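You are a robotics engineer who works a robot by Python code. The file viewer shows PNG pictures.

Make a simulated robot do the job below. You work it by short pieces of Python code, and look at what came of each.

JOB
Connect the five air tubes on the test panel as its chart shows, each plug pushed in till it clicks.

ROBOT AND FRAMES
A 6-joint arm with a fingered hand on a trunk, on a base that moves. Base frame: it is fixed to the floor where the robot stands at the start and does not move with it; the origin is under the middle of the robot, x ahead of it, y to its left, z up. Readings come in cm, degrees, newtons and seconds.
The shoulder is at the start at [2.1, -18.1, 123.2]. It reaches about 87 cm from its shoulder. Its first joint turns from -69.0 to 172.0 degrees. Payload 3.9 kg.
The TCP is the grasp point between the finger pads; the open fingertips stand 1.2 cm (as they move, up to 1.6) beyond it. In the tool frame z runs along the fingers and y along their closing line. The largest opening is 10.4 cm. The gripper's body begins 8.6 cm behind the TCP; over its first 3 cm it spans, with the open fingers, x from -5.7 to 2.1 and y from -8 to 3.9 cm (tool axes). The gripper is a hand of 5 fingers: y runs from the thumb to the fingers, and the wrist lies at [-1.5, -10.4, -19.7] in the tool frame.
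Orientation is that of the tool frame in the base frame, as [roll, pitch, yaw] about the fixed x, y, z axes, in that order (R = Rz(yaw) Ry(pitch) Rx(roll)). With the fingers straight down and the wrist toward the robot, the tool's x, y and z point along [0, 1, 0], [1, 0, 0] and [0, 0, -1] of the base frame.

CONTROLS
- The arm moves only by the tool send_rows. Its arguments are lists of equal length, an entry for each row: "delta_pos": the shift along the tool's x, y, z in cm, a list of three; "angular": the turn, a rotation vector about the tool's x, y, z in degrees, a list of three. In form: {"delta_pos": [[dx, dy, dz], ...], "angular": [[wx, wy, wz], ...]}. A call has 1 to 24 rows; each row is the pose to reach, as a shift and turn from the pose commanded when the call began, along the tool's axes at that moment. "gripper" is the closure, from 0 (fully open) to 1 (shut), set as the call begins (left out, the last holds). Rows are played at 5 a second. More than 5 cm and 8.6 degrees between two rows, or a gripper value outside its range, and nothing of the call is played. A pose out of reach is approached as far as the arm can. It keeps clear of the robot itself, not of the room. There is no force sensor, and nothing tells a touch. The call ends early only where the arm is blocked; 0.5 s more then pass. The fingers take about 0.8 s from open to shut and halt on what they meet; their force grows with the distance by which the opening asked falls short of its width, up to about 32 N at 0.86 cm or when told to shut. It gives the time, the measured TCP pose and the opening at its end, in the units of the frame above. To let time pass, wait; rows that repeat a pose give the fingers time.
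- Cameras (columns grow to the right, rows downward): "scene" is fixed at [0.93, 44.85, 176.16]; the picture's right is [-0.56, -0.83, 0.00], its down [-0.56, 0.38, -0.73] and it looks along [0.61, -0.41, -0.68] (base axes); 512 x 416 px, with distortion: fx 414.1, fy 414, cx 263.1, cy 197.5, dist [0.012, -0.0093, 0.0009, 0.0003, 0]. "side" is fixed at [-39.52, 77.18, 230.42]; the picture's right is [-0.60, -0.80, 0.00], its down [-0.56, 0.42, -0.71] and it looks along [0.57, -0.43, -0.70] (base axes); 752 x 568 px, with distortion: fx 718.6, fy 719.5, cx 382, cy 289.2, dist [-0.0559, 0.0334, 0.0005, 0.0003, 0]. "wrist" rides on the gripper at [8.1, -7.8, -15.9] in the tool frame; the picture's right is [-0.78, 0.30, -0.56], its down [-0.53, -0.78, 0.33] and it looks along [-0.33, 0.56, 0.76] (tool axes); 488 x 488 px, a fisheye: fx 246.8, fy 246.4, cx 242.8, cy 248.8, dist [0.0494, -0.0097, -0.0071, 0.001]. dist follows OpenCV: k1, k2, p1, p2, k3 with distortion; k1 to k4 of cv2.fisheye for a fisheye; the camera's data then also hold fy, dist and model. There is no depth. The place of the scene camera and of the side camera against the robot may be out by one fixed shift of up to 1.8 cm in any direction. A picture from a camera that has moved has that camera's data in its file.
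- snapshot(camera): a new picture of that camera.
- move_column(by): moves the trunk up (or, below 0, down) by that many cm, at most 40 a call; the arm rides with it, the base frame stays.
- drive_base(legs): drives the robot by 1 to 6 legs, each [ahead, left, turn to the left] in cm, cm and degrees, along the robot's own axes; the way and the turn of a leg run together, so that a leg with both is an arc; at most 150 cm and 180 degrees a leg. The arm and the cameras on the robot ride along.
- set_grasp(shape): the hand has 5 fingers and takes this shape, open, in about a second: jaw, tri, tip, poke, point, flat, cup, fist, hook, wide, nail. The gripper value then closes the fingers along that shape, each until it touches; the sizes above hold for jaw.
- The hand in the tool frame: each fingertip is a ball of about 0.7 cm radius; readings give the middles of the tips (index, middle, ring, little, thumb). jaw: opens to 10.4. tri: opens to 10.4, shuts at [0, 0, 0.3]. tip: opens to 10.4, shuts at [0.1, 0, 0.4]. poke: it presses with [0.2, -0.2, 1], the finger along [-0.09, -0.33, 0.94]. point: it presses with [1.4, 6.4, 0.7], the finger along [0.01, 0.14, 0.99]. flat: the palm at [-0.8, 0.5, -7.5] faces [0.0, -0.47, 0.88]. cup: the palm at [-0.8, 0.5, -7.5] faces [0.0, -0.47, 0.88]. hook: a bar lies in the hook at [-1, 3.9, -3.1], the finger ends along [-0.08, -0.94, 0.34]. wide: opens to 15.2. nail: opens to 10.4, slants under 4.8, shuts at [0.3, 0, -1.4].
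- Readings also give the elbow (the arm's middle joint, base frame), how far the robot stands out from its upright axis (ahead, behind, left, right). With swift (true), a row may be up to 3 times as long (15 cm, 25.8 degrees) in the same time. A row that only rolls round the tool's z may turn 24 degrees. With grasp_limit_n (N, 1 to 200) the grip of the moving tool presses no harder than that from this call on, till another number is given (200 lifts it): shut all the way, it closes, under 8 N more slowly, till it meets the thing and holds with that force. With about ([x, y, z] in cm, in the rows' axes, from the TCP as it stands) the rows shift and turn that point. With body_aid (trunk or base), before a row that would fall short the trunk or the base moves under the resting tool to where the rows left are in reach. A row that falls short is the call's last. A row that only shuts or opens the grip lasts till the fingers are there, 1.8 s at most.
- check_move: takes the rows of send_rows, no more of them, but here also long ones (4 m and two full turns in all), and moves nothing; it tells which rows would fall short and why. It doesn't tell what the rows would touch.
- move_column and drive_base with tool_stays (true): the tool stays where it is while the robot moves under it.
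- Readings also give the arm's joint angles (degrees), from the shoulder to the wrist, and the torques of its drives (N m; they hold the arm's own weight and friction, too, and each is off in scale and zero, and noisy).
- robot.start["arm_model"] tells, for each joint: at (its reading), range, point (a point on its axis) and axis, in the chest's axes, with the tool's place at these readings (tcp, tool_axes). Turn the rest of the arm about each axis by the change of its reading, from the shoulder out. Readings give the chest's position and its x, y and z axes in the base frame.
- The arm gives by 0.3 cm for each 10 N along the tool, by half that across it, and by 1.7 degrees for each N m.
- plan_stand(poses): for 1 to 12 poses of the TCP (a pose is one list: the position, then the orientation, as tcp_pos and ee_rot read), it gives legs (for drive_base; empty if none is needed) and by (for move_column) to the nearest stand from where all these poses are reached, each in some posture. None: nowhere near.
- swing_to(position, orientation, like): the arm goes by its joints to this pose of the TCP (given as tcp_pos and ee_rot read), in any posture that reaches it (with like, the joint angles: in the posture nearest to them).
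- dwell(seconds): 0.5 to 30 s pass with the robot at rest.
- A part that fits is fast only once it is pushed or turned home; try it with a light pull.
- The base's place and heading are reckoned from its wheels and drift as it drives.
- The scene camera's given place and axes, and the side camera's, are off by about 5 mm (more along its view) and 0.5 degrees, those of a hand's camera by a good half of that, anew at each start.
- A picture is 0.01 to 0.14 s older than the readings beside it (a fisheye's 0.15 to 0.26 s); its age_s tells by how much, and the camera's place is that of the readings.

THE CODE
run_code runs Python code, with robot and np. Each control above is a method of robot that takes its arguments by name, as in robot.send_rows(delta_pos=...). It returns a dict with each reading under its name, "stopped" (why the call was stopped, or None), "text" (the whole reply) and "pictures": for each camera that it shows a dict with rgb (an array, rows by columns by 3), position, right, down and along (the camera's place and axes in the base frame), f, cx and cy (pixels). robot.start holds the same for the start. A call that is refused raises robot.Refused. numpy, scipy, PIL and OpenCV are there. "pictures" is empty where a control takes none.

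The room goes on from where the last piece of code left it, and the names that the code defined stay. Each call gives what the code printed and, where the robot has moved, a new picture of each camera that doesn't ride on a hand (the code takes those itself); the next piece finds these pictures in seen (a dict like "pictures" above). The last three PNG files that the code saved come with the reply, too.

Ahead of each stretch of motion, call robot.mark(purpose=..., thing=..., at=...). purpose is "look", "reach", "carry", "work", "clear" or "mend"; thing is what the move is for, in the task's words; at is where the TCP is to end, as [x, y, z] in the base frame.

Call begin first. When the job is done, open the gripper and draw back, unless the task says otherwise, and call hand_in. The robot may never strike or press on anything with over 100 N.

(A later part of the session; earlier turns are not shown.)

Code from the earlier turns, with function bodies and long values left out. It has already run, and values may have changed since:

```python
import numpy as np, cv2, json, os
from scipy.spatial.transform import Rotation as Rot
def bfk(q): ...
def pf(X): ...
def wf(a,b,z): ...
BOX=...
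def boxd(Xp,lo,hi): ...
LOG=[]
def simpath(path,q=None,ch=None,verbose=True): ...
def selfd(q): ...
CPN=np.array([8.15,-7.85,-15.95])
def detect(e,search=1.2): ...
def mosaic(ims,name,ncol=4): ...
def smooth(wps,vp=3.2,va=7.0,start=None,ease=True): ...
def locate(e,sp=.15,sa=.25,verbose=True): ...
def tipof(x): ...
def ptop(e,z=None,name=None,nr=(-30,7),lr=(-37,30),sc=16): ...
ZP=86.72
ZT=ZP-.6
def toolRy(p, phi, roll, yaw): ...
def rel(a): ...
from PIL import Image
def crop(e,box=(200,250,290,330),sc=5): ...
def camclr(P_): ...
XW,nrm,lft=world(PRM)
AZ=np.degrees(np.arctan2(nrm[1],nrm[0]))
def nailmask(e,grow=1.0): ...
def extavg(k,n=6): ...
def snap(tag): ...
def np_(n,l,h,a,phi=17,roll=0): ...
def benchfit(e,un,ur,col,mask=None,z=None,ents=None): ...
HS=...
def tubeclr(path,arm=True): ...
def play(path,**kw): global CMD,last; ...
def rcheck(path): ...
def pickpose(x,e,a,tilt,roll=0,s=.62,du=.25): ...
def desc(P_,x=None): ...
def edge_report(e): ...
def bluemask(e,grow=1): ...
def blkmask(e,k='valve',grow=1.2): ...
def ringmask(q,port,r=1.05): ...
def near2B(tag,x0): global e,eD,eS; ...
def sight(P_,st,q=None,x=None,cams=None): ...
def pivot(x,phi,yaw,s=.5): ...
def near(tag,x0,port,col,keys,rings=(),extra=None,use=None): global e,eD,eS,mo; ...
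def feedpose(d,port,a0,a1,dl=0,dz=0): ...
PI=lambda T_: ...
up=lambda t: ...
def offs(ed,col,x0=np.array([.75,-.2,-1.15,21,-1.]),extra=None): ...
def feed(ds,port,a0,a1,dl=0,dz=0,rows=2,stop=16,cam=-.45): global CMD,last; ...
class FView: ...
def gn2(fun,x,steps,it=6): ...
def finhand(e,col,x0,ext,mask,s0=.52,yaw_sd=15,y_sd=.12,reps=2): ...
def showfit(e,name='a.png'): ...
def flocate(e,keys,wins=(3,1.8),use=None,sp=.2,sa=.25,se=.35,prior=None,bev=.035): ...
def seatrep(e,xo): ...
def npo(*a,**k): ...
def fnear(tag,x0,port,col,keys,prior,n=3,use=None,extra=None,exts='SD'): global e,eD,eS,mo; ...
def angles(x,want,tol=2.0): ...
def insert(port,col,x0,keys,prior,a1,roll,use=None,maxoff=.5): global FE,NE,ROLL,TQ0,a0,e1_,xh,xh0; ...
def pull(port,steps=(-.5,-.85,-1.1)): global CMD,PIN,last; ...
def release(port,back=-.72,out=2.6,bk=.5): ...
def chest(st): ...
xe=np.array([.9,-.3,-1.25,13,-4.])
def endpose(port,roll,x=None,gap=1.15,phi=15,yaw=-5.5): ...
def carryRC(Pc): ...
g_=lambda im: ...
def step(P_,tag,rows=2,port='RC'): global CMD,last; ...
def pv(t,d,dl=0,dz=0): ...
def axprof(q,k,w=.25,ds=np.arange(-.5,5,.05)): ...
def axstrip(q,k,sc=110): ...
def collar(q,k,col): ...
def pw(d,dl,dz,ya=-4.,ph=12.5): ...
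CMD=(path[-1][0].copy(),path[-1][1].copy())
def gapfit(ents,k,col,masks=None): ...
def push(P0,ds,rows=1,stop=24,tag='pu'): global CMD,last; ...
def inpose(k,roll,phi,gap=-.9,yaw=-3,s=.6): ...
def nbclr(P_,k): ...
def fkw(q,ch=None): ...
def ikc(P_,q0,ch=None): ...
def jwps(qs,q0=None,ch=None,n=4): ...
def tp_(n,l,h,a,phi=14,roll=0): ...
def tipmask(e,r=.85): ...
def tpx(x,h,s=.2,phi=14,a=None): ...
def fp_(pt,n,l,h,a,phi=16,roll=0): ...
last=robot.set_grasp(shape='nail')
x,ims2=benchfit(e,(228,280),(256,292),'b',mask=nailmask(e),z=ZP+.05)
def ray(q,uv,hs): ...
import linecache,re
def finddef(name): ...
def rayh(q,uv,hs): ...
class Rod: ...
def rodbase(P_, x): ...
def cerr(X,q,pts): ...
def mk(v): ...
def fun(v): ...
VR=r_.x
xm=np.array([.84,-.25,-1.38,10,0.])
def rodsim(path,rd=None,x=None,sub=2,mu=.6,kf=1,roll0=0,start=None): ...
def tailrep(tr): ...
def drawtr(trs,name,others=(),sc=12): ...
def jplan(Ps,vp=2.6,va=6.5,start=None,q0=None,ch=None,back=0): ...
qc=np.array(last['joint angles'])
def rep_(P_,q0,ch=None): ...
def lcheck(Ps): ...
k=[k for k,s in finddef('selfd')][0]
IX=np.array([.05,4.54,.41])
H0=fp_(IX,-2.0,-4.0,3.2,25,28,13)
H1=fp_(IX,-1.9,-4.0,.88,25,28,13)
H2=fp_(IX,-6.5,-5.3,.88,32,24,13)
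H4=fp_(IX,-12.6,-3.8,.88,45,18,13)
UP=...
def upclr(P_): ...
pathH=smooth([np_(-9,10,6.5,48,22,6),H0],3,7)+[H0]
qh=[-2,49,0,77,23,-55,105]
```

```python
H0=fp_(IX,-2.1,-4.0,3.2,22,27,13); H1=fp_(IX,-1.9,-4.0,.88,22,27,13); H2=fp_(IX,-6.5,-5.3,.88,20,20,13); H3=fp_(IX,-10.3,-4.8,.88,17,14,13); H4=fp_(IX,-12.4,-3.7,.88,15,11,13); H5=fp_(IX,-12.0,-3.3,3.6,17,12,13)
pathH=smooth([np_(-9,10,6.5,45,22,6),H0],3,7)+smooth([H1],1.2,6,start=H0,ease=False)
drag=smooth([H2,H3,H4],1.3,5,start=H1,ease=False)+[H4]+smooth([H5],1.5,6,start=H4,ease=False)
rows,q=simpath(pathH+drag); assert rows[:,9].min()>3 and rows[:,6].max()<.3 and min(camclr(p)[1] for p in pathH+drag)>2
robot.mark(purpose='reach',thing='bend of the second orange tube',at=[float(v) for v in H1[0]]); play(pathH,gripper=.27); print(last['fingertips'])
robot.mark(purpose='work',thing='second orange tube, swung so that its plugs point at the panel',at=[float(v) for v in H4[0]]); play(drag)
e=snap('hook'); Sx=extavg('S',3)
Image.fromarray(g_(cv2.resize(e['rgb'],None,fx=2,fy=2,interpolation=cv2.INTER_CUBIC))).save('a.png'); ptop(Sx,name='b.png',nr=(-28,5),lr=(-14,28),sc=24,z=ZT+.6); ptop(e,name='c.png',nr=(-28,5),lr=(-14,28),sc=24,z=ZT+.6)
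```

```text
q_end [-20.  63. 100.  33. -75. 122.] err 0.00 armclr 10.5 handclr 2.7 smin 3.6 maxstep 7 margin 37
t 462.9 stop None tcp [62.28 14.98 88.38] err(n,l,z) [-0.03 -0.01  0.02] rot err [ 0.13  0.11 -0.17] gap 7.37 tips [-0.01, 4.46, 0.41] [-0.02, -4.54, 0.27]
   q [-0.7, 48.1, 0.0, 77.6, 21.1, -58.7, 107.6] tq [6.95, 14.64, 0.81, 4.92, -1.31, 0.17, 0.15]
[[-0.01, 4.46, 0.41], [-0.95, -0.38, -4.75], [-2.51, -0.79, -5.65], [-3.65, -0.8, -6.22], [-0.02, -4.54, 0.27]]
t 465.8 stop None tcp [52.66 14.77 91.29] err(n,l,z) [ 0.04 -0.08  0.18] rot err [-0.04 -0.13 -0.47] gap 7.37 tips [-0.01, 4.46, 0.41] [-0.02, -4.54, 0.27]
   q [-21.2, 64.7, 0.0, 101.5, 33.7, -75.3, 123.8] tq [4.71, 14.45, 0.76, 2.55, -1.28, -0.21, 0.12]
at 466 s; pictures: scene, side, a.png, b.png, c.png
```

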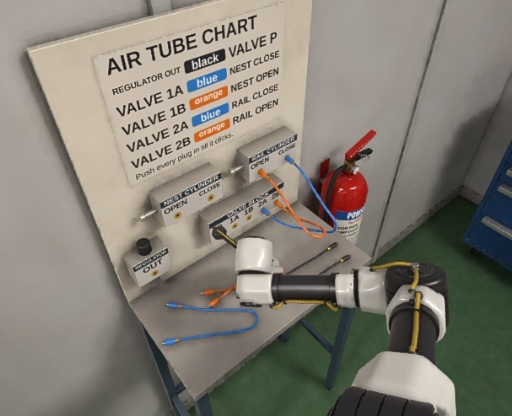

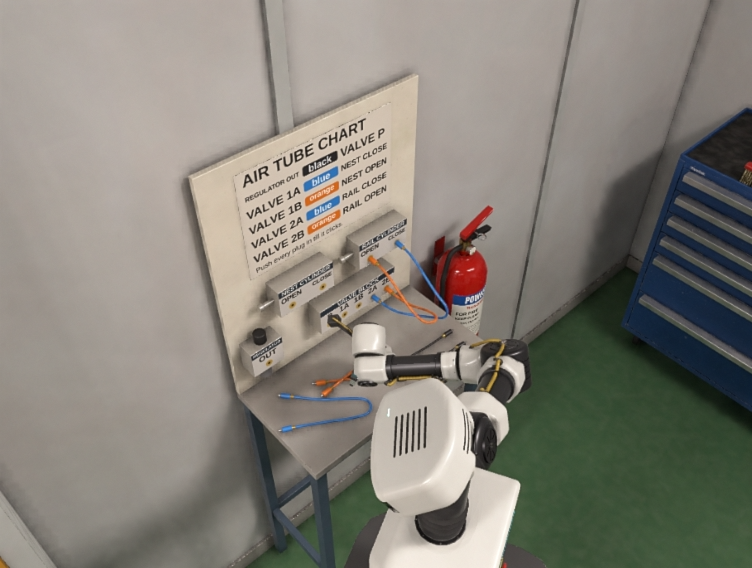

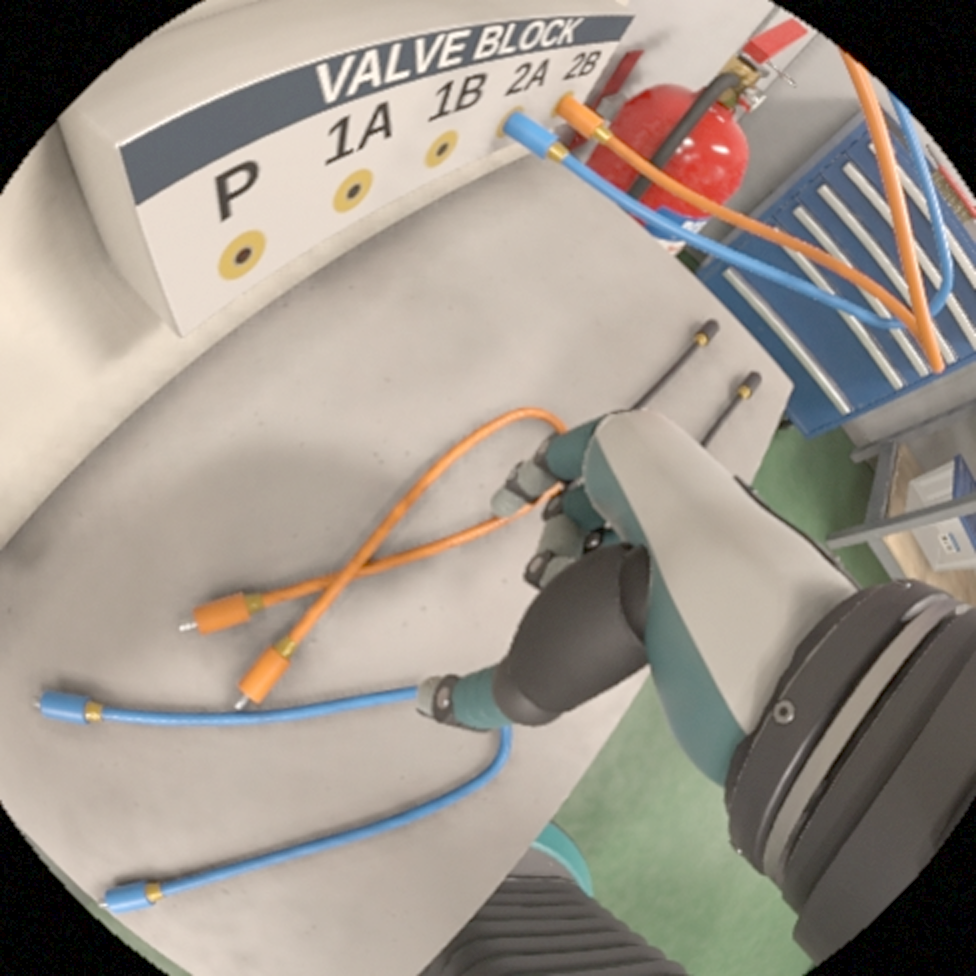

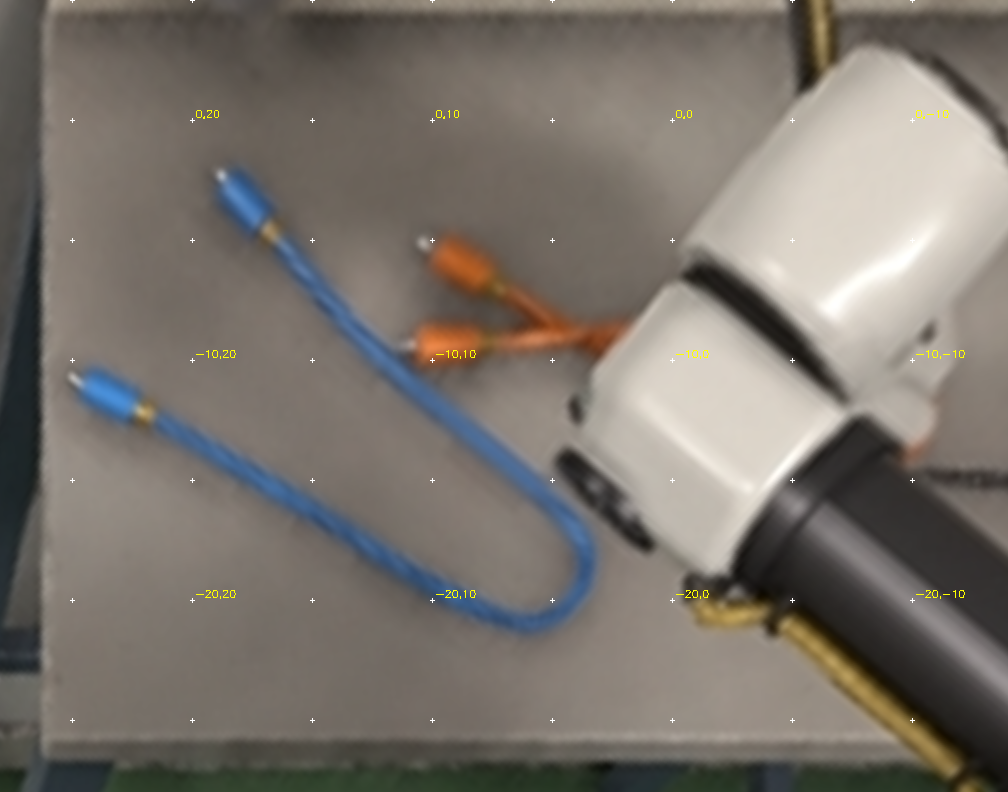

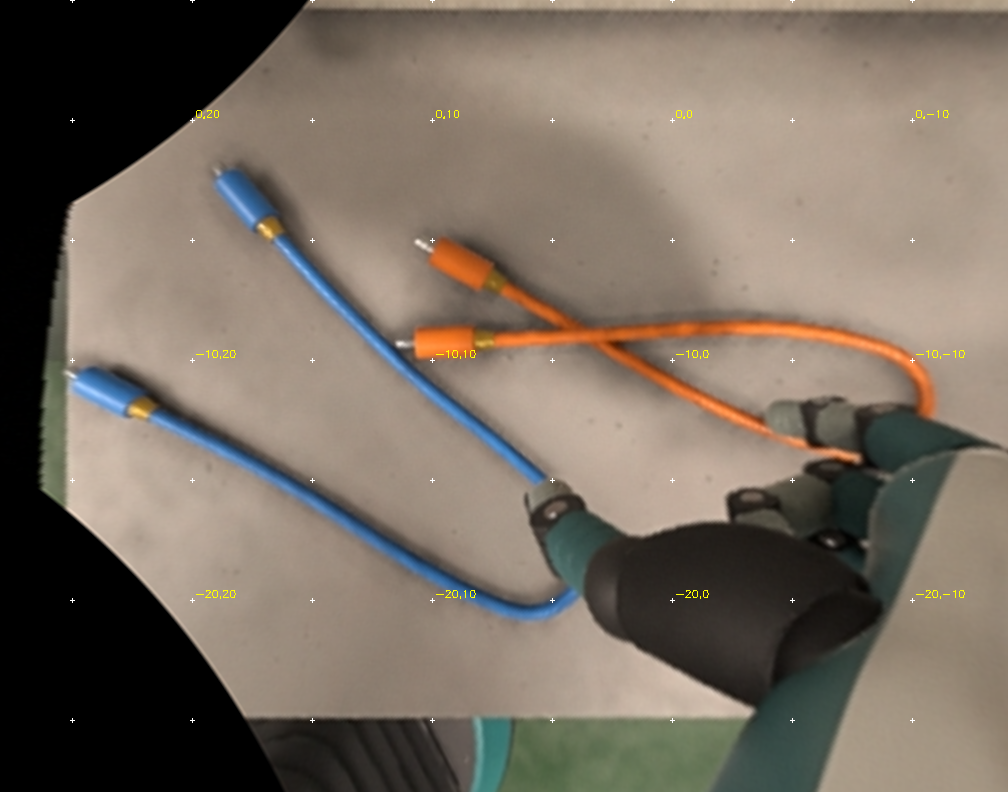

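```python
IX=np.array([-.01,4.46,.41]); dv=np.array([.03,-.1,0.])
B0=fp_(IX,-7.7,9.4,3.2,52,15,12); B1=fp_(IX,-7.6,9.4,.88,52,15,12); B2=fp_(IX,-5.1,8.2,.88,50,15,12); B3=fp_(IX,-2.7,6.4,.88,48,15,12); B4=(B3[0]+[0,0,2.3]-.5*nrm,B3[1])
p1=jplan([B0],3,7)+smooth([B1],1.2,6,start=B0,ease=False); p2=smooth([B2,B3],1.1,5,start=B1,ease=False)+[B3]+smooth([B4],1.3,6,start=B3,ease=False)
pre=np_(-8.6,8.9,3.9,78,18); pre=(pre[0]-dv,pre[1]); p3=smooth([pre],2.2,7,start=B4,ease=False)+[pre]*2
rows,q=simpath(p1+p2+p3); print([float(upclr(p)[1].min()) for p in p1],min(upclr(p)[0] for p in p1+p2),selfd(q))
assert rows[:,9].min()>3 and rows[:,6].max()<.3 and min(camclr(p)[1] for p in p1+p2+p3)>2 and min(upclr(p)[1].min() for p in p1[:-2])>1.4
robot.mark(purpose='work',thing='second plug of the orange tube, pushed aside',at=[float(v) for v in B3[0]]); play(p1+p2)
robot.mark(purpose='reach',thing='plug of the second orange tube',at=[float(v) for v in pre[0]]); play(p3,gripper=.745)
e=snap('X2pre'); detect(e,search=2); locate(e)
Image.fromarray(g_(cv2.resize(e['rgb'],None,fx=2,fy=2,interpolation=cv2.INTER_CUBIC))).save('a.png'); ptop(e,name='c.png',nr=(-22,5),lr=(-10,24),sc=30,z=ZT+.6)
```

```text
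q_end [-13.  52.  92.  33. -40.  57.] err 0.00 armclr 9.8 handclr 2.8 smin 3.8 maxstep 7 margin 40
[2.9, 2.8, 2.6, 2.4, 2.3, 2.3, 2.4, 2.5, 1.3, 0.2] (1.9, 'valve') [9.08]
t 470.0 stop None tcp [58.53 23.83 90.6 ] err(n,l,z) [-0.13 -0.06 -0.  ] rot err [0.08 0.04 0.12] gap 7.37 tips [-0.06, 4.37, 0.39] [-0.02, -4.54, 0.27]
   q [2.1, 45.2, 0.0, 90.0, 25.0, -71.4, 78.2] tq [8.67, 12.88, 0.67, 4.68, -1.13, 0.26, 0.09]
t 471.7 stop None tcp [56.63 23.55 88.63] err(n,l,z) [ 0.07 -0.03  0.11] rot err [ 0.28 -0.22  0.05] gap 2.51 tips [0.15, 1.89, -1.39] [0.26, -1.99, -1.52]
   q [-14.9, 53.3, 0.0, 93.1, 32.6, -39.4, 58.8] tq [6.0, 13.83, 0.6, 4.18, -1.01, 0.46, 0.13]
locate ['P', '1A', '1B', 'OUT'] res px 0.05 corr [ 0.01 -0.17 -0.04 -0.09  0.03  0.11] hand-cmd(n,l,z) [ 0.05 -0.21  0.07] [ 0.19 -0.19  0.16]
at 472 s; pictures: scene, side, a.png, c.png
```

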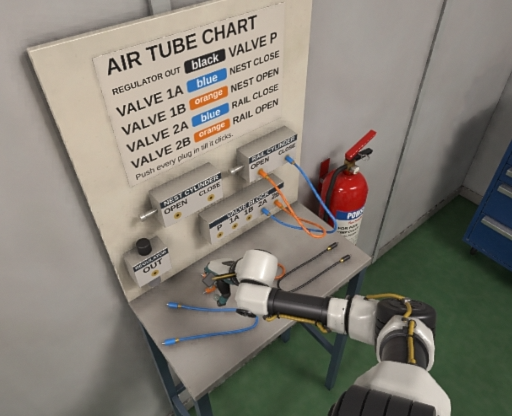

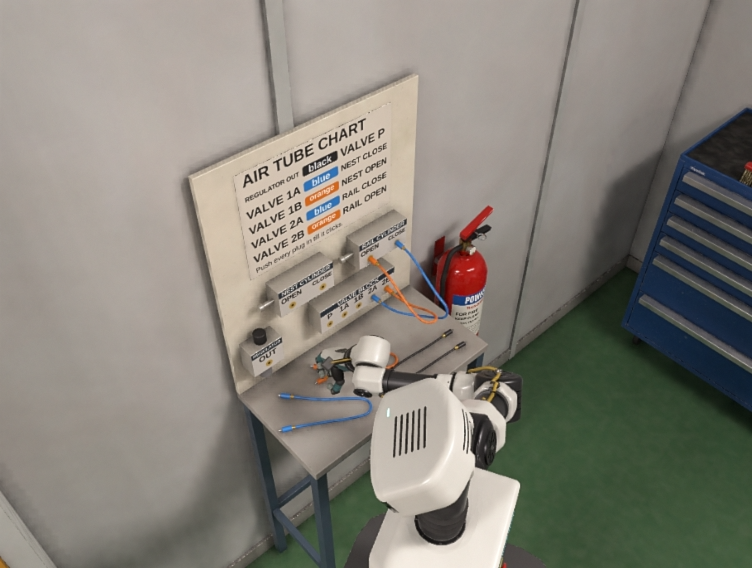

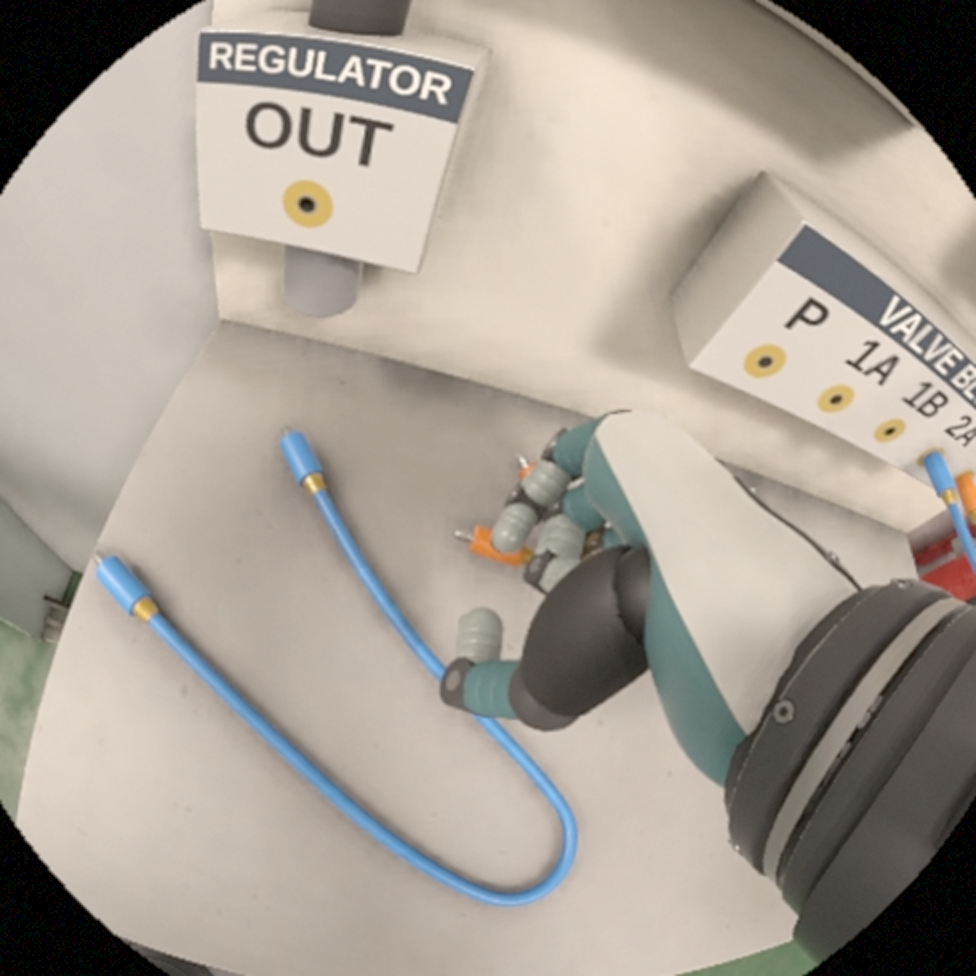

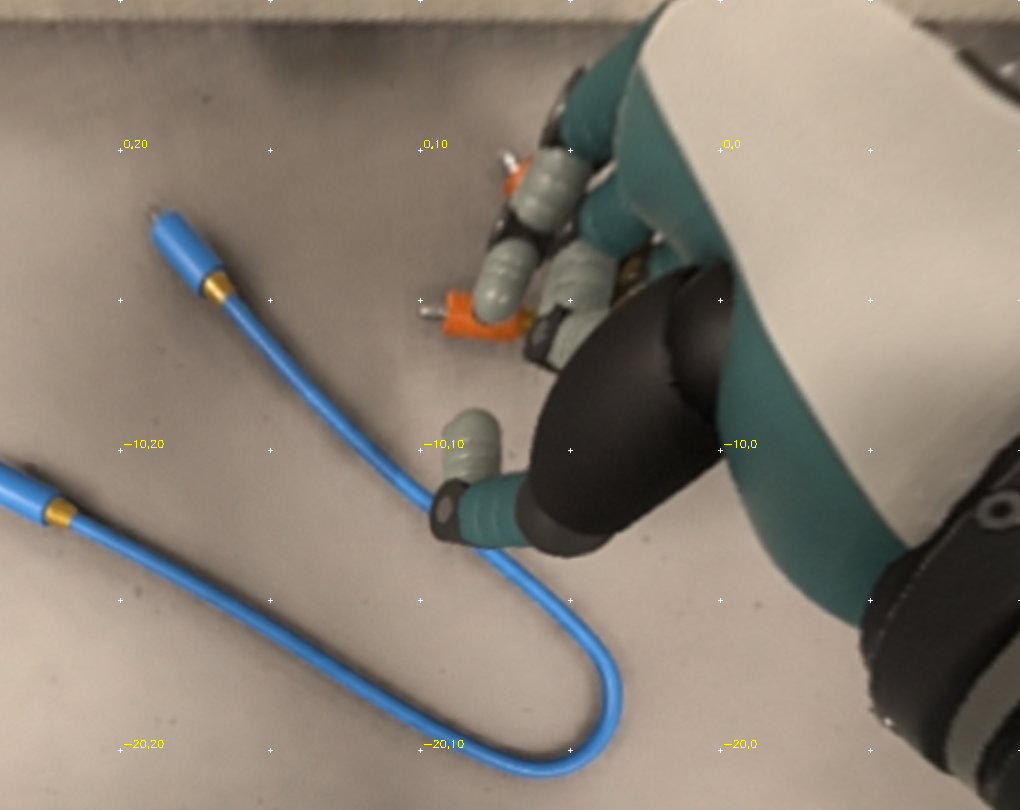

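```python
x,ims=benchfit(e,(236,269),(261,277),'o',mask=nailmask(e)|bluemask(e),z=ZP+.03); tq0=e['tq']; xo=x; mosaic(ims,'b.png')
aa=min(80,x[3]-AZ)
L0=pickpose(x,e,aa,18,roll=-1.5,s=-1.0,du=ZT+2.4-x[2]); L1=pickpose(x,e,aa,18,roll=-1.5,s=-1.0,du=ZT+.78-x[2]); L2=pickpose(x,e,aa,18,roll=-1.5,s=.75,du=ZT+.76-x[2])
path=smooth([L0],1.6,5,ease=False)+smooth([L1],.8,5,start=L0,ease=False)+smooth([L2],.6,5,start=L1,ease=False)+[L2]*2
rows,q=simpath(path); print(selfd(q),camclr(L2)); assert rows[:,9].min()>3 and selfd(q)[0]>7.6
play(path,gripper=.755)
e=snap('X2seat'); detect(e,search=2); locate(e)
x,ims2=benchfit(e,(228,280),(256,290),'o',mask=nailmask(e),z=ZP+.03); seatrep(e,x); mosaic(ims+ims2,'b.png')
Image.fromarray(g_(crop(e,(180,200,330,380),5))).save('a.png')
```

```text
plug n,l,h [-5.39  7.69  0.53] dir 94.0 el 19.8
q_end [ -2.  46.  77.  40. -37.  37.] err 0.00 armclr 11.6 handclr -0.3 smin 5.5 maxstep 7 margin 55
[7.27] ('reg', np.float64(12.06))
Traceback (most recent call last):
  File "code324", line 5, in <module>
    rows,q=simpath(path); print(selfd(q),camclr(L2)); assert rows[:,9].min()>3 and selfd(q)[0]>7.6
                                                             ^^^^^^^^^^^^^^^^^^^^^^^^^^^^^^^^^^^^^
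AssertionError
at 472 s; pictures: b.png
```

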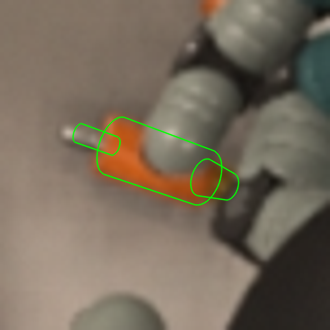

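```python
x=np.r_[wf(-5.58,7.93,ZP),rel(83),0]; xo=x; aa=74
L0=pickpose(x,e,aa,18,roll=-1.5,s=-1.0,du=ZT+2.4-x[2]); L1=pickpose(x,e,aa,18,roll=-1.5,s=-1.0,du=ZT+.78-x[2]); L2=pickpose(x,e,aa,18,roll=-1.5,s=.75,du=ZT+.76-x[2])
path=smooth([L0],1.6,5,ease=False)+smooth([L1],.8,5,start=L0,ease=False)+smooth([L2],.6,5,start=L1,ease=False)+[L2]*2
rows,q=simpath(path); print(selfd(q),camclr(L2)); assert rows[:,9].min()>3 and selfd(q)[0]>7.6
play(path,gripper=.755)
e=snap('X2seat'); detect(e,search=2); locate(e)
x,ims2=benchfit(e,(228,280),(256,290),'o',mask=nailmask(e),z=ZP+.03); seatrep(e,x); mosaic(ims2,'b.png')
Image.fromarray(g_(crop(e,(180,200,330,380),5))).save('a.png')
```

```text
q_end [ -4.  44.  79.  30. -39.  50.] err 0.00 armclr 11.0 handclr 0.0 smin 6.0 maxstep 5 margin 55
[8.39] ('reg', np.float64(11.54))
t 473.9 stop None tcp [59.75 22.36 85.36] err(n,l,z) [0.06 0.11 0.04] rot err [ 0.01 -0.09 -0.29] gap 2.55 tips [0.15, 1.98, -1.37] [0.18, -2.06, -1.54]
   q [-4.6, 45.0, 0.0, 80.8, 29.6, -39.2, 51.5] tq [6.11, 13.04, 0.62, 4.34, -1.06, 0.32, 0.04]
locate ['P', '1A', '1B', 'OUT'] res px 0.06 corr [ 0.06 -0.27  0.05  0.12 -0.03  0.17] hand-cmd(n,l,z) [ 0.11 -0.11  0.08] [ 0.12 -0.12 -0.12]
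plug n,l,h [-5.    7.48  0.71] dir 79.3 el -2.0
tips h [0.68 0.75] F -0.4 plug ahead 0.52 left -0.43 up -0.01 yaw diff -5.6
at 474 s; pictures: scene, side, b.png, a.png
```

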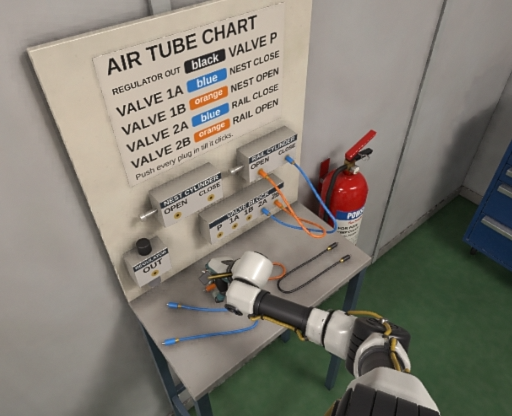

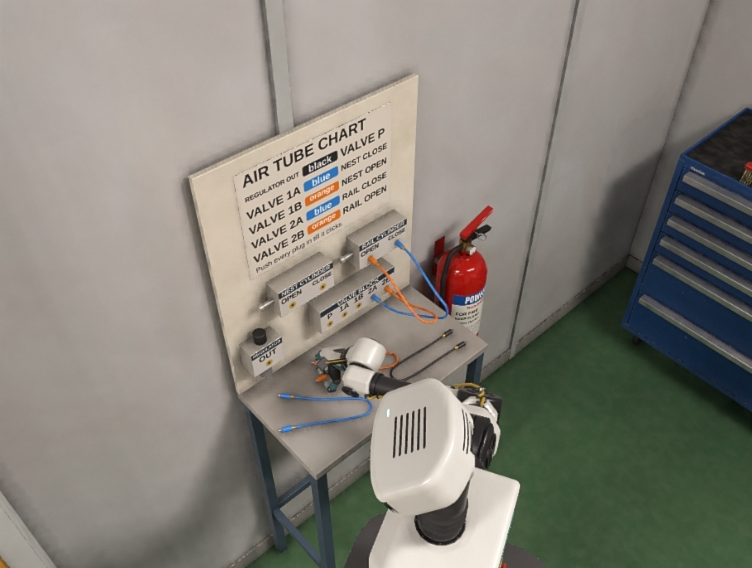

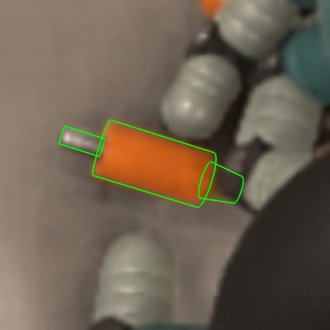

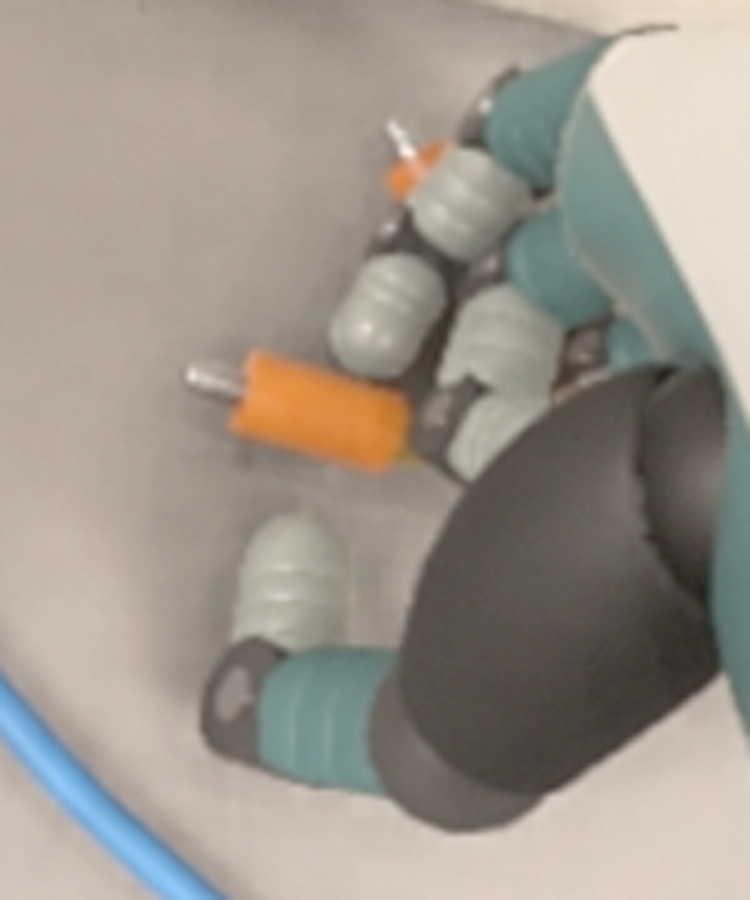

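```python
VO=VR.copy(); VO[4]=212
def rodsim(path,rd=None,x=None,sub=2,mu=.28,kf=1.15,roll0=0,start=None,side=1,turn=None):
    x=xm if x is None else x; Rx=Rot.from_rotvec([np.radians(roll0),0,0]).as_matrix()
    if rd is None:
        rd=Rod(k=np.exp(VR[0])*kf,mp=np.exp(VR[1]),side=side,wid=VR[3],turn=turn or VR[4],mu=mu); p,R_=rodbase(start or CMD,x); rd.solve(p,R_@Rx,it=150); rd.prev=rd.X.copy()
    tr=[]; P0=start or CMD
    for P_ in path:
        rv=Rot.from_matrix(P0[1].T@P_[1]).as_rotvec()
        for t in np.arange(1,sub+1)/sub:
            p,R_=rodbase((P0[0]+(P_[0]-P0[0])*t,P0[1]@Rot.from_rotvec(rv*t).as_matrix()),x); X=rd.move(p,R_@Rx,it=12)
        tr.append(np.vstack([p,X])); P0=P_
    return rd,np.array(tr)
BLU=[[(-3.3,18),(-9.5,11.8),(-14.5,6),(-18,3.2),(-21,6),(-18,12),(-11.3,23.5)],[(-16,-27.5),(-13.7,-9),(-16,-6.2),(-19,-9),(-20.7,-26.5)]]
Pc=(CMD[0]-[0,0,.3]+CMD[1]@np.array([-.1,.15,0]),CMD[1]); xm=np.array([.88,-.28,-1.33,15,0.])
def e1B(gap,roll=-45,phi=17,port='1B'):
    R_=toolRy(nrm,phi,roll,-3); return XW[port]-gap*nrm-R_@tipof(xe),R_
w0=(Pc[0]+[0,0,2.3],Pc[1]); q0,_=ikc(w0,last['joint angles']); trs=[]; CAND={}
for k,Ps in {'low':[np_(-7,3,8,45,20,-5),np_(-8,-4,11,15,18,-25),e1B(3.6)],'mid':[np_(-6,6,16,45,28,-10),np_(-7,-1,16,12,24,-28),e1B(3.6)],'high':[np_(-6,8,22,35,35,-10),np_(-6.5,3,20,5,30,-25),e1B(3.6)],'left':[np_(-6,10,12,30,22,-5),np_(-7,4,14,0,22,-25),e1B(3.6)]}.items():
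    try:
        path=smooth([w0],1.0,7,start=Pc,ease=False)+jplan(Ps,2.6,6.5,start=w0,q0=q0); rows,q=simpath(path); CAND[k]=path
        rd,tr=rodsim(path+smooth([e1B(-.9)],start=path[-1]),start=Pc,side=-1,turn=212); trs.append(tr); print(k,len(path),min(camclr(p)[1] for p in path),tubeclr(path),tailrep(tr)); print(tr[0][[10,21]].round(1))
    except AssertionError as ex: print(k,ex)
drawtr(trs,'a.png',BLU)
```

```text
q_end [ 16.  34.  49. -52. -81. 122.] err 0.00 armclr 5.2 handclr 0.4 smin 6.0 maxstep 10 margin 34
low 21 3.61 {'o1': (6.5, 19, 12), 'b1': (3.2, 19, 12)} ('bend', [-21.2, -11.4, 2.0], 'tail', [-1.7, -0.9, 0.6], 'az 27 el 2', 'touch', [-1.0, 5.0, 1.0], 'min n -26 max l 7')
[[-14.8 -11.6   0.2]
 [ -1.4   5.2   0.6]]
q_end [ 16.  34.  49. -52. -81. 122.] err 0.00 armclr 5.2 handclr 0.4 smin 2.4 maxstep 13 margin 31
mid 22 2.75 {'o1': (6.5, 19, 13), 'b1': (3.2, 21, 12)} ('bend', [-21.1, -10.0, 1.8], 'tail', [-0.0, -3.2, 0.6], 'az 15 el 2', 'touch', [-1.0, 5.0, 1.0], 'min n -24 max l 7')
[[-14.8 -11.6   0.2]
 [ -1.4   5.2   0.6]]
high ('ik', np.float64(0.25199513542010143))
q_end [ 16.  34.  49. -52. -81. 122.] err 0.00 armclr 5.2 handclr 0.4 smin 6.0 maxstep 8 margin 22
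left 24 1.64 {'o1': (6.5, 23, 12), 'b1': (3.2, 23, 12)} ('bend', [-21.2, -10.3, 1.8], 'tail', [-0.7, -1.7, 0.6], 'az 21 el 2', 'touch', [-1.0, 5.0, 1.0], 'min n -25 max l 9')
[[-14.8 -11.6   0.2]
 [ -1.4   5.2   0.6]]
at 474 s; pictures: a.png
```

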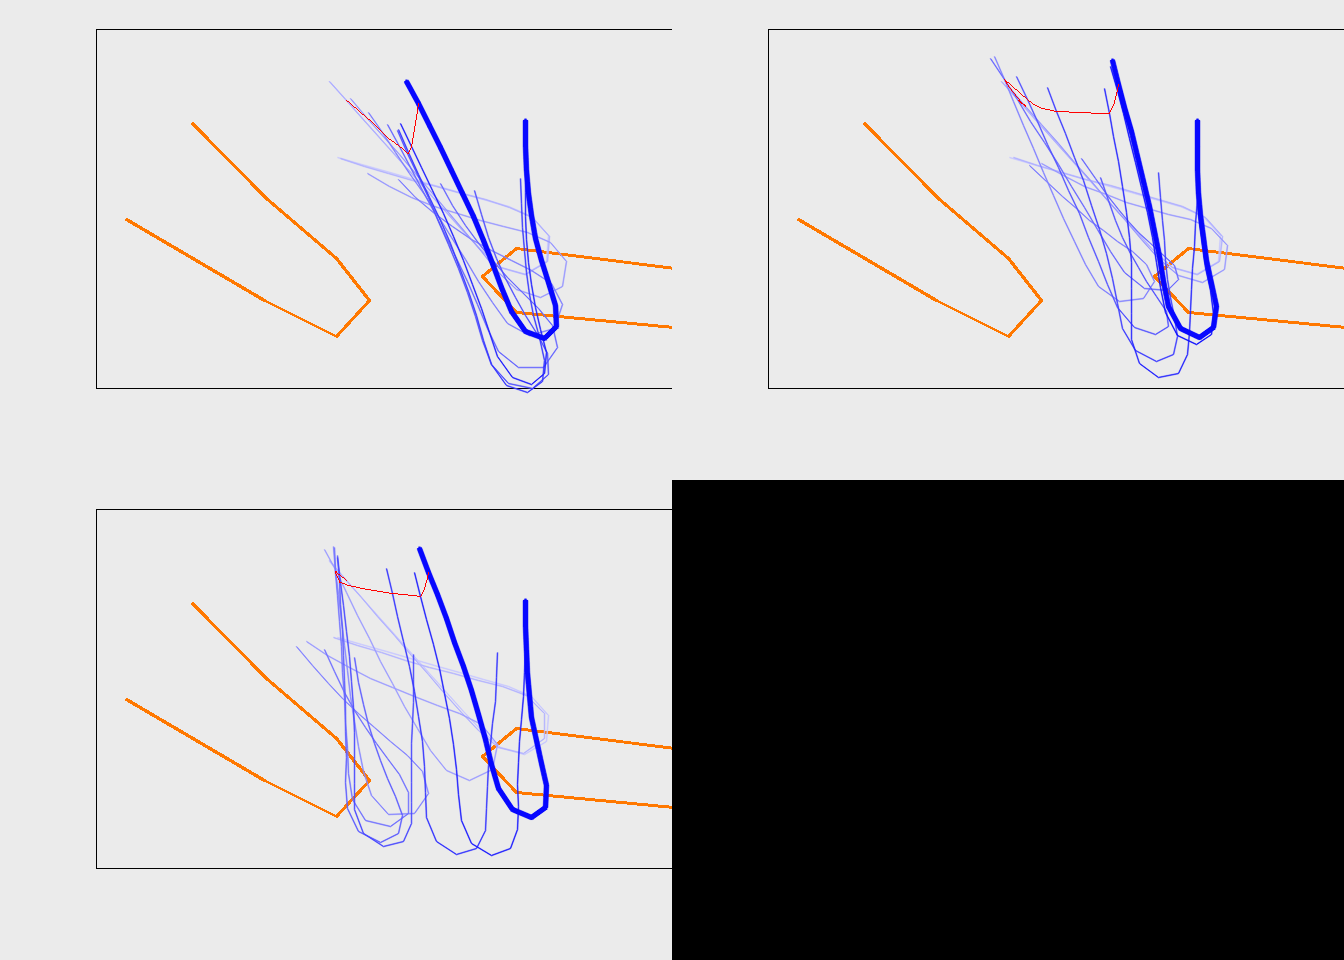

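```python
Pend=e1B(3.6,phi=20); Pend=(Pend[0]-np.array([.05,-.05,.05]),Pend[1])
Ps=[np_(-5.5,7,9.5,62,12,-3),np_(-6.5,2,12.5,30,14,-15),np_(-7,-5.5,12.3,8,18,-36),Pend]
carry=smooth([w0],1.0,7,start=Pc,ease=False)+jplan(Ps,2.6,6.5,start=w0,q0=q0)+[Pend]*2; rows,q=simpath(carry); print(len(carry),min(camclr(p)[1] for p in carry),tubeclr(carry),selfd(q)); rcheck(carry)
rd,tr=rodsim(carry,start=Pc,side=-1,turn=212,kf=1.4); print(tailrep(tr)); print(tr[::2,10].round(1).tolist()); print(pf(Pend[0]+Pend[1]@CPN)-[0,0,ZT])
play([Pc]*7,gripper=1.0,grasp_limit_n=5)
e=snap('X2close'); xg,ims=offs(e,'o',x0=np.array([.8,-.25,-1.25,20,-2.])); mosaic(list(ims) if isinstance(ims,list) else [ims],'a.png')
```

```text
q_end [ 14.  34.  51. -53. -79. 125.] err 0.00 armclr 4.8 handclr 0.4 smin 6.0 maxstep 8 margin 34
23 4.09 {'o1': (6.4, 20, 12), 'b1': (3.1, 22, 12)} [14.83]
check: every row is in reach | fingertips at the last pose, as now bent (base frame): [[60.8, 3.2, 98.8], [58.4, 6.7, 99.0], [56.6, 6.9, 98.8], [55.3, 7.1, 98.9], [60.6, 6.2, 96.0]]
('bend', [-25.1, -7.9, 1.2], 'tail', [-3.4, -2.8, 0.6], 'az 12 el 0', 'touch', [-1.0, 5.0, 1.0], 'min n -25 max l 7')
[[-14.8, -11.6, 0.2], [-14.7, -11.5, 0.2], [-14.6, -11.2, 0.2], [-16.1, -9.2, 0.5], [-18.0, -8.5, 0.6], [-20.3, -7.5, 0.8], [-22.1, -6.4, 0.9], [-23.5, -6.5, 1.0], [-24.6, -6.7, 1.1], [-25.1, -7.3, 1.2], [-25.2, -7.8, 1.2], [-25.1, -7.9, 1.2]]
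[-3.42  6.88 17.35]
t 476.6 stop None tcp [59.83 22.21 85.31] err(n,l,z) [0.   0.08 0.32] rot err [ 0.09 -0.2  -0.32] gap 0.7 tips [0.31, 1.05, -1.32] [0.31, -1.28, -1.48]
   q [-4.3, 44.9, 0.0, 80.1, 29.9, -38.8, 50.9] tq [5.46, 12.19, 0.73, 3.32, -0.7, 0.29, -0.03]
X2close C [ 0.75 -0.23 -1.13] phi 18.5 yaw -6.9 s 0.51 off [-0.04 -0.05  0.11] tip [ 2.72 -0.48 -0.47] rms 1.19
X2close C [ 0.83 -0.31 -1.28] phi 18.5 yaw -6.9 s 0.55 off [ 0.   -0.12 -0.05] tip [ 2.81 -0.56 -0.62] rms 1.18
at 477 s; pictures: scene, side, a.png
```

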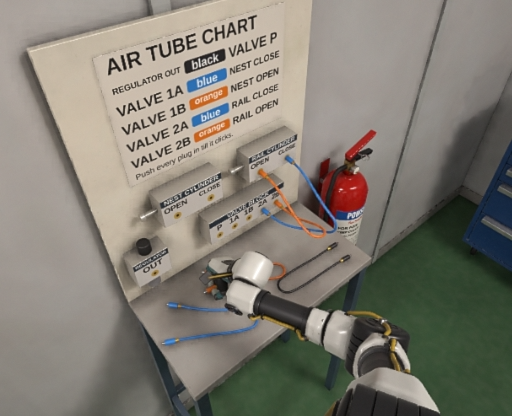

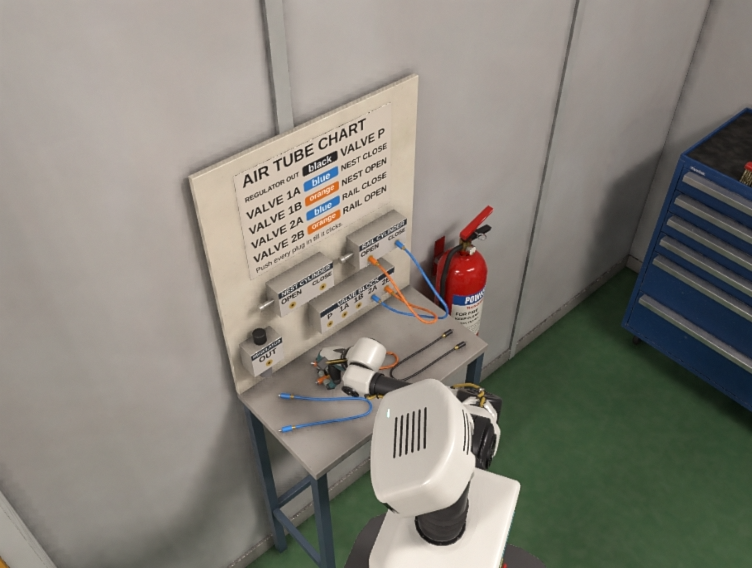

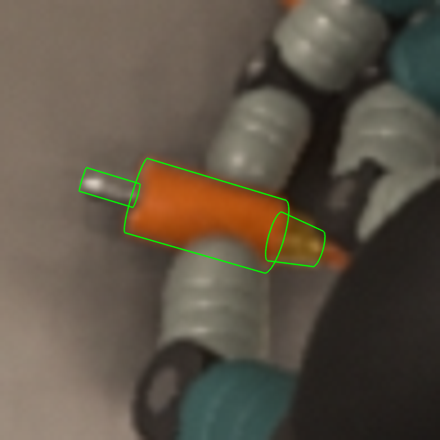

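```python
import inspect
def finddef_(n):
    try:
        return inspect.getsource(globals()[n])
    except Exception as ex:
        try: return finddef(n)
        except Exception as ex2: return f'{n}: {ex} {ex2}'
for n in ['play','insert','feed','step','push','pull','release','fnear','finhand','offs','gapfit','collar']:
    r=finddef_(n)
    print(r if r else '')
print(len(carry), desc(Pend) if 'desc' in globals() else '')
```

```text
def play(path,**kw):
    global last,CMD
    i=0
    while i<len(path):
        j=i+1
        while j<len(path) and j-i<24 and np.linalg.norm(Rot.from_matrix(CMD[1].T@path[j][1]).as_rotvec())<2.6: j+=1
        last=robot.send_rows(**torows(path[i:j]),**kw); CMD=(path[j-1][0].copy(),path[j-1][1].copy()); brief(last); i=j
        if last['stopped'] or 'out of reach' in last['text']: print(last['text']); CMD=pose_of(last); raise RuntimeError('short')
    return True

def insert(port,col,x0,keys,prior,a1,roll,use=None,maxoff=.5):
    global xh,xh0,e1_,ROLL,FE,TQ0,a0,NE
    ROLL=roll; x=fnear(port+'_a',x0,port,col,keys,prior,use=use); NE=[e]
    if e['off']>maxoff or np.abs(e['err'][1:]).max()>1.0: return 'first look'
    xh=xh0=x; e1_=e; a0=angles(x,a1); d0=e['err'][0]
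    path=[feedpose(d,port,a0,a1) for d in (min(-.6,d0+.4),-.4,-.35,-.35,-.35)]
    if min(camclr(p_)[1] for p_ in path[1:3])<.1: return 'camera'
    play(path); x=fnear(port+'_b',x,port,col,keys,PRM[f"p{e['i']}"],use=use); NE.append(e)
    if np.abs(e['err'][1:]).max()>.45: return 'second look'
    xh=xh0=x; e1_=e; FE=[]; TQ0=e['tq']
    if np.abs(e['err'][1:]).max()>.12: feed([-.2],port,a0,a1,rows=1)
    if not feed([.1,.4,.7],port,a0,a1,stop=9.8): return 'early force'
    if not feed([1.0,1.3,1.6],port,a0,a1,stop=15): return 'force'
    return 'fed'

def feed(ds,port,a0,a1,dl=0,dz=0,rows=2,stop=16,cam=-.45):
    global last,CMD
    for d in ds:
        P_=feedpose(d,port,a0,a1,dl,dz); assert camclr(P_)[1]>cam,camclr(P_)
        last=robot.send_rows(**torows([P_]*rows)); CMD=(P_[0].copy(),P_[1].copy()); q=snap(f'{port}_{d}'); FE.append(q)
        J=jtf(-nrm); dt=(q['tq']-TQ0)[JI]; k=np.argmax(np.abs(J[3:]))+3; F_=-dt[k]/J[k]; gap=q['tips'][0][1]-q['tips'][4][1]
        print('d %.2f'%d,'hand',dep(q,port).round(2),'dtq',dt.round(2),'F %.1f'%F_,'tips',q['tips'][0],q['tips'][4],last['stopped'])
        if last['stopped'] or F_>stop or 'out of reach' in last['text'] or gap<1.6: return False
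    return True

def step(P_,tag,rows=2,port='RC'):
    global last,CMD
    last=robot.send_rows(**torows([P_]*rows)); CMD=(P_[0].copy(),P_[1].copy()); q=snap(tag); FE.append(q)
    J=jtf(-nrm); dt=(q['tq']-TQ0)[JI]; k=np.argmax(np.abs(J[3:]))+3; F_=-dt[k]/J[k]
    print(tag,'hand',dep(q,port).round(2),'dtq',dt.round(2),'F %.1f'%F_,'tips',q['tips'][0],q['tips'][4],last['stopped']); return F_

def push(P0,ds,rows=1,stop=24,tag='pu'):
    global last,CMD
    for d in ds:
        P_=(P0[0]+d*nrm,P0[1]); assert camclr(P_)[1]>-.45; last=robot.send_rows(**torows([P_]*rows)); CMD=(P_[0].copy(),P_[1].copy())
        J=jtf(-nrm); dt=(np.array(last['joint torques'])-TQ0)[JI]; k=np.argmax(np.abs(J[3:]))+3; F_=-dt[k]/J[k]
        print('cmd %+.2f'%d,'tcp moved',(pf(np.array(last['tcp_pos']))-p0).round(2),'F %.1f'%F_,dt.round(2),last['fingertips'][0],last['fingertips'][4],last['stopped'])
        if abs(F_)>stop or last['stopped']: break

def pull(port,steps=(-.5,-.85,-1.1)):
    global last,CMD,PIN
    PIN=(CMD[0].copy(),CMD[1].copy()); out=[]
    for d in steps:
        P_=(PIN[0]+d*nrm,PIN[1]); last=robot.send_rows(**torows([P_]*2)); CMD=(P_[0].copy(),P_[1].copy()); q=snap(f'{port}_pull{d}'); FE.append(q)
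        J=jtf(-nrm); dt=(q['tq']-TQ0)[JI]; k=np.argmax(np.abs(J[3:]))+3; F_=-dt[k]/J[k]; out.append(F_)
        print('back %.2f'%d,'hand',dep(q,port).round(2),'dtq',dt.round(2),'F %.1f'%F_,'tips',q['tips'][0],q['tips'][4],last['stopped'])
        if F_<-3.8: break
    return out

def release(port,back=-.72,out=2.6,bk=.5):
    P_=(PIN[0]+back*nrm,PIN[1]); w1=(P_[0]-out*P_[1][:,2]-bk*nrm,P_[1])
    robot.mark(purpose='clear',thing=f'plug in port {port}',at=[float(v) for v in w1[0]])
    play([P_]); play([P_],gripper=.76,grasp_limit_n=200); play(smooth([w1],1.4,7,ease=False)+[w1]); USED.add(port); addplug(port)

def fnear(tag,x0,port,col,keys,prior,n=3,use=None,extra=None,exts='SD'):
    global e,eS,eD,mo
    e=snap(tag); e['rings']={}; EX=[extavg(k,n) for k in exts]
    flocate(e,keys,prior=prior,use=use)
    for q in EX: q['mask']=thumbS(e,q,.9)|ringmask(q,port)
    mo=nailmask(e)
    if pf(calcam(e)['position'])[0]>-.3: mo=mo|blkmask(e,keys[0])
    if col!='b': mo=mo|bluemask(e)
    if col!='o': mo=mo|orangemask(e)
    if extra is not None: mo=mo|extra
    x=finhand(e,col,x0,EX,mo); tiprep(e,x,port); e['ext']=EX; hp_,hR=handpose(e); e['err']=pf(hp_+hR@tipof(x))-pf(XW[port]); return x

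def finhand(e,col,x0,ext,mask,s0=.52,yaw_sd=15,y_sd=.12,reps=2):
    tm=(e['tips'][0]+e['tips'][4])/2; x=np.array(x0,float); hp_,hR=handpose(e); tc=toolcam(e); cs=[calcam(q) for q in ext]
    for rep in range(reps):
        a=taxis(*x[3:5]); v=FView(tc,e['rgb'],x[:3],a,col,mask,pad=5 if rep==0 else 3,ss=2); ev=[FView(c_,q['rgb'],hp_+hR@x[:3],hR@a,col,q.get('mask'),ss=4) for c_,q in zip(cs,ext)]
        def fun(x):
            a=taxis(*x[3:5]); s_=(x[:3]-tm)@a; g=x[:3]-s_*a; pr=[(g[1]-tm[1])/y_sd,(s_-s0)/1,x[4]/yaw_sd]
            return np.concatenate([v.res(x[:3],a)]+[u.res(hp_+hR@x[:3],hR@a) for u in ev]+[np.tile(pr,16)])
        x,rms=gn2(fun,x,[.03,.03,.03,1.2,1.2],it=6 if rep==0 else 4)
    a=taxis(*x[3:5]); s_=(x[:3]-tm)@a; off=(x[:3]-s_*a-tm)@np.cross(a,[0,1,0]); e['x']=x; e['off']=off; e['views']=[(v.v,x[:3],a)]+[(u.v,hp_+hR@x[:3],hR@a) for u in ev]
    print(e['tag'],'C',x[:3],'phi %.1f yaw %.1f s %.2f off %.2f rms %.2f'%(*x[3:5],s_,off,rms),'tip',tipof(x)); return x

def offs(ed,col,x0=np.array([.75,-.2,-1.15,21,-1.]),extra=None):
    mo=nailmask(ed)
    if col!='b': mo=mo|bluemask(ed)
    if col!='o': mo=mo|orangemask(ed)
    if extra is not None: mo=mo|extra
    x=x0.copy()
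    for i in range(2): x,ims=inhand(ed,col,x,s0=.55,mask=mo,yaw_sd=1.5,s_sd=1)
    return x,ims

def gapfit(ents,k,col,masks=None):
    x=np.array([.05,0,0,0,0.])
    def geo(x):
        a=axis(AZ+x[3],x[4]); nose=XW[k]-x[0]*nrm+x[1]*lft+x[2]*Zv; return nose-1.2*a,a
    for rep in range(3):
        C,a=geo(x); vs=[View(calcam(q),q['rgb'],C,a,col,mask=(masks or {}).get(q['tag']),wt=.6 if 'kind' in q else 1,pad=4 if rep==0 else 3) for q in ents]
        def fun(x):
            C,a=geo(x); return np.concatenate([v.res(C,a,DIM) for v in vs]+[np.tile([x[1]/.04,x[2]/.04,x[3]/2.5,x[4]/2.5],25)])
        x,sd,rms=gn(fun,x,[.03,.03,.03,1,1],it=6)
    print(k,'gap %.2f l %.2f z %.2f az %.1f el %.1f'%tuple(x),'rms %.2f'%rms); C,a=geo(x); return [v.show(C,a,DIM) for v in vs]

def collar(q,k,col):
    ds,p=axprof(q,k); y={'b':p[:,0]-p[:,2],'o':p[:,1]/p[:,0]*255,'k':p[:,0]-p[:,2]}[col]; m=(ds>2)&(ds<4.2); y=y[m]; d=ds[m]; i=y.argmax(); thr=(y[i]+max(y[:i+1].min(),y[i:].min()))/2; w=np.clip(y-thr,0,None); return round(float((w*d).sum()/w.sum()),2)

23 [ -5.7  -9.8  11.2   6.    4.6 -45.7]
at 477 s; pictures: none, as the robot has not moved
```

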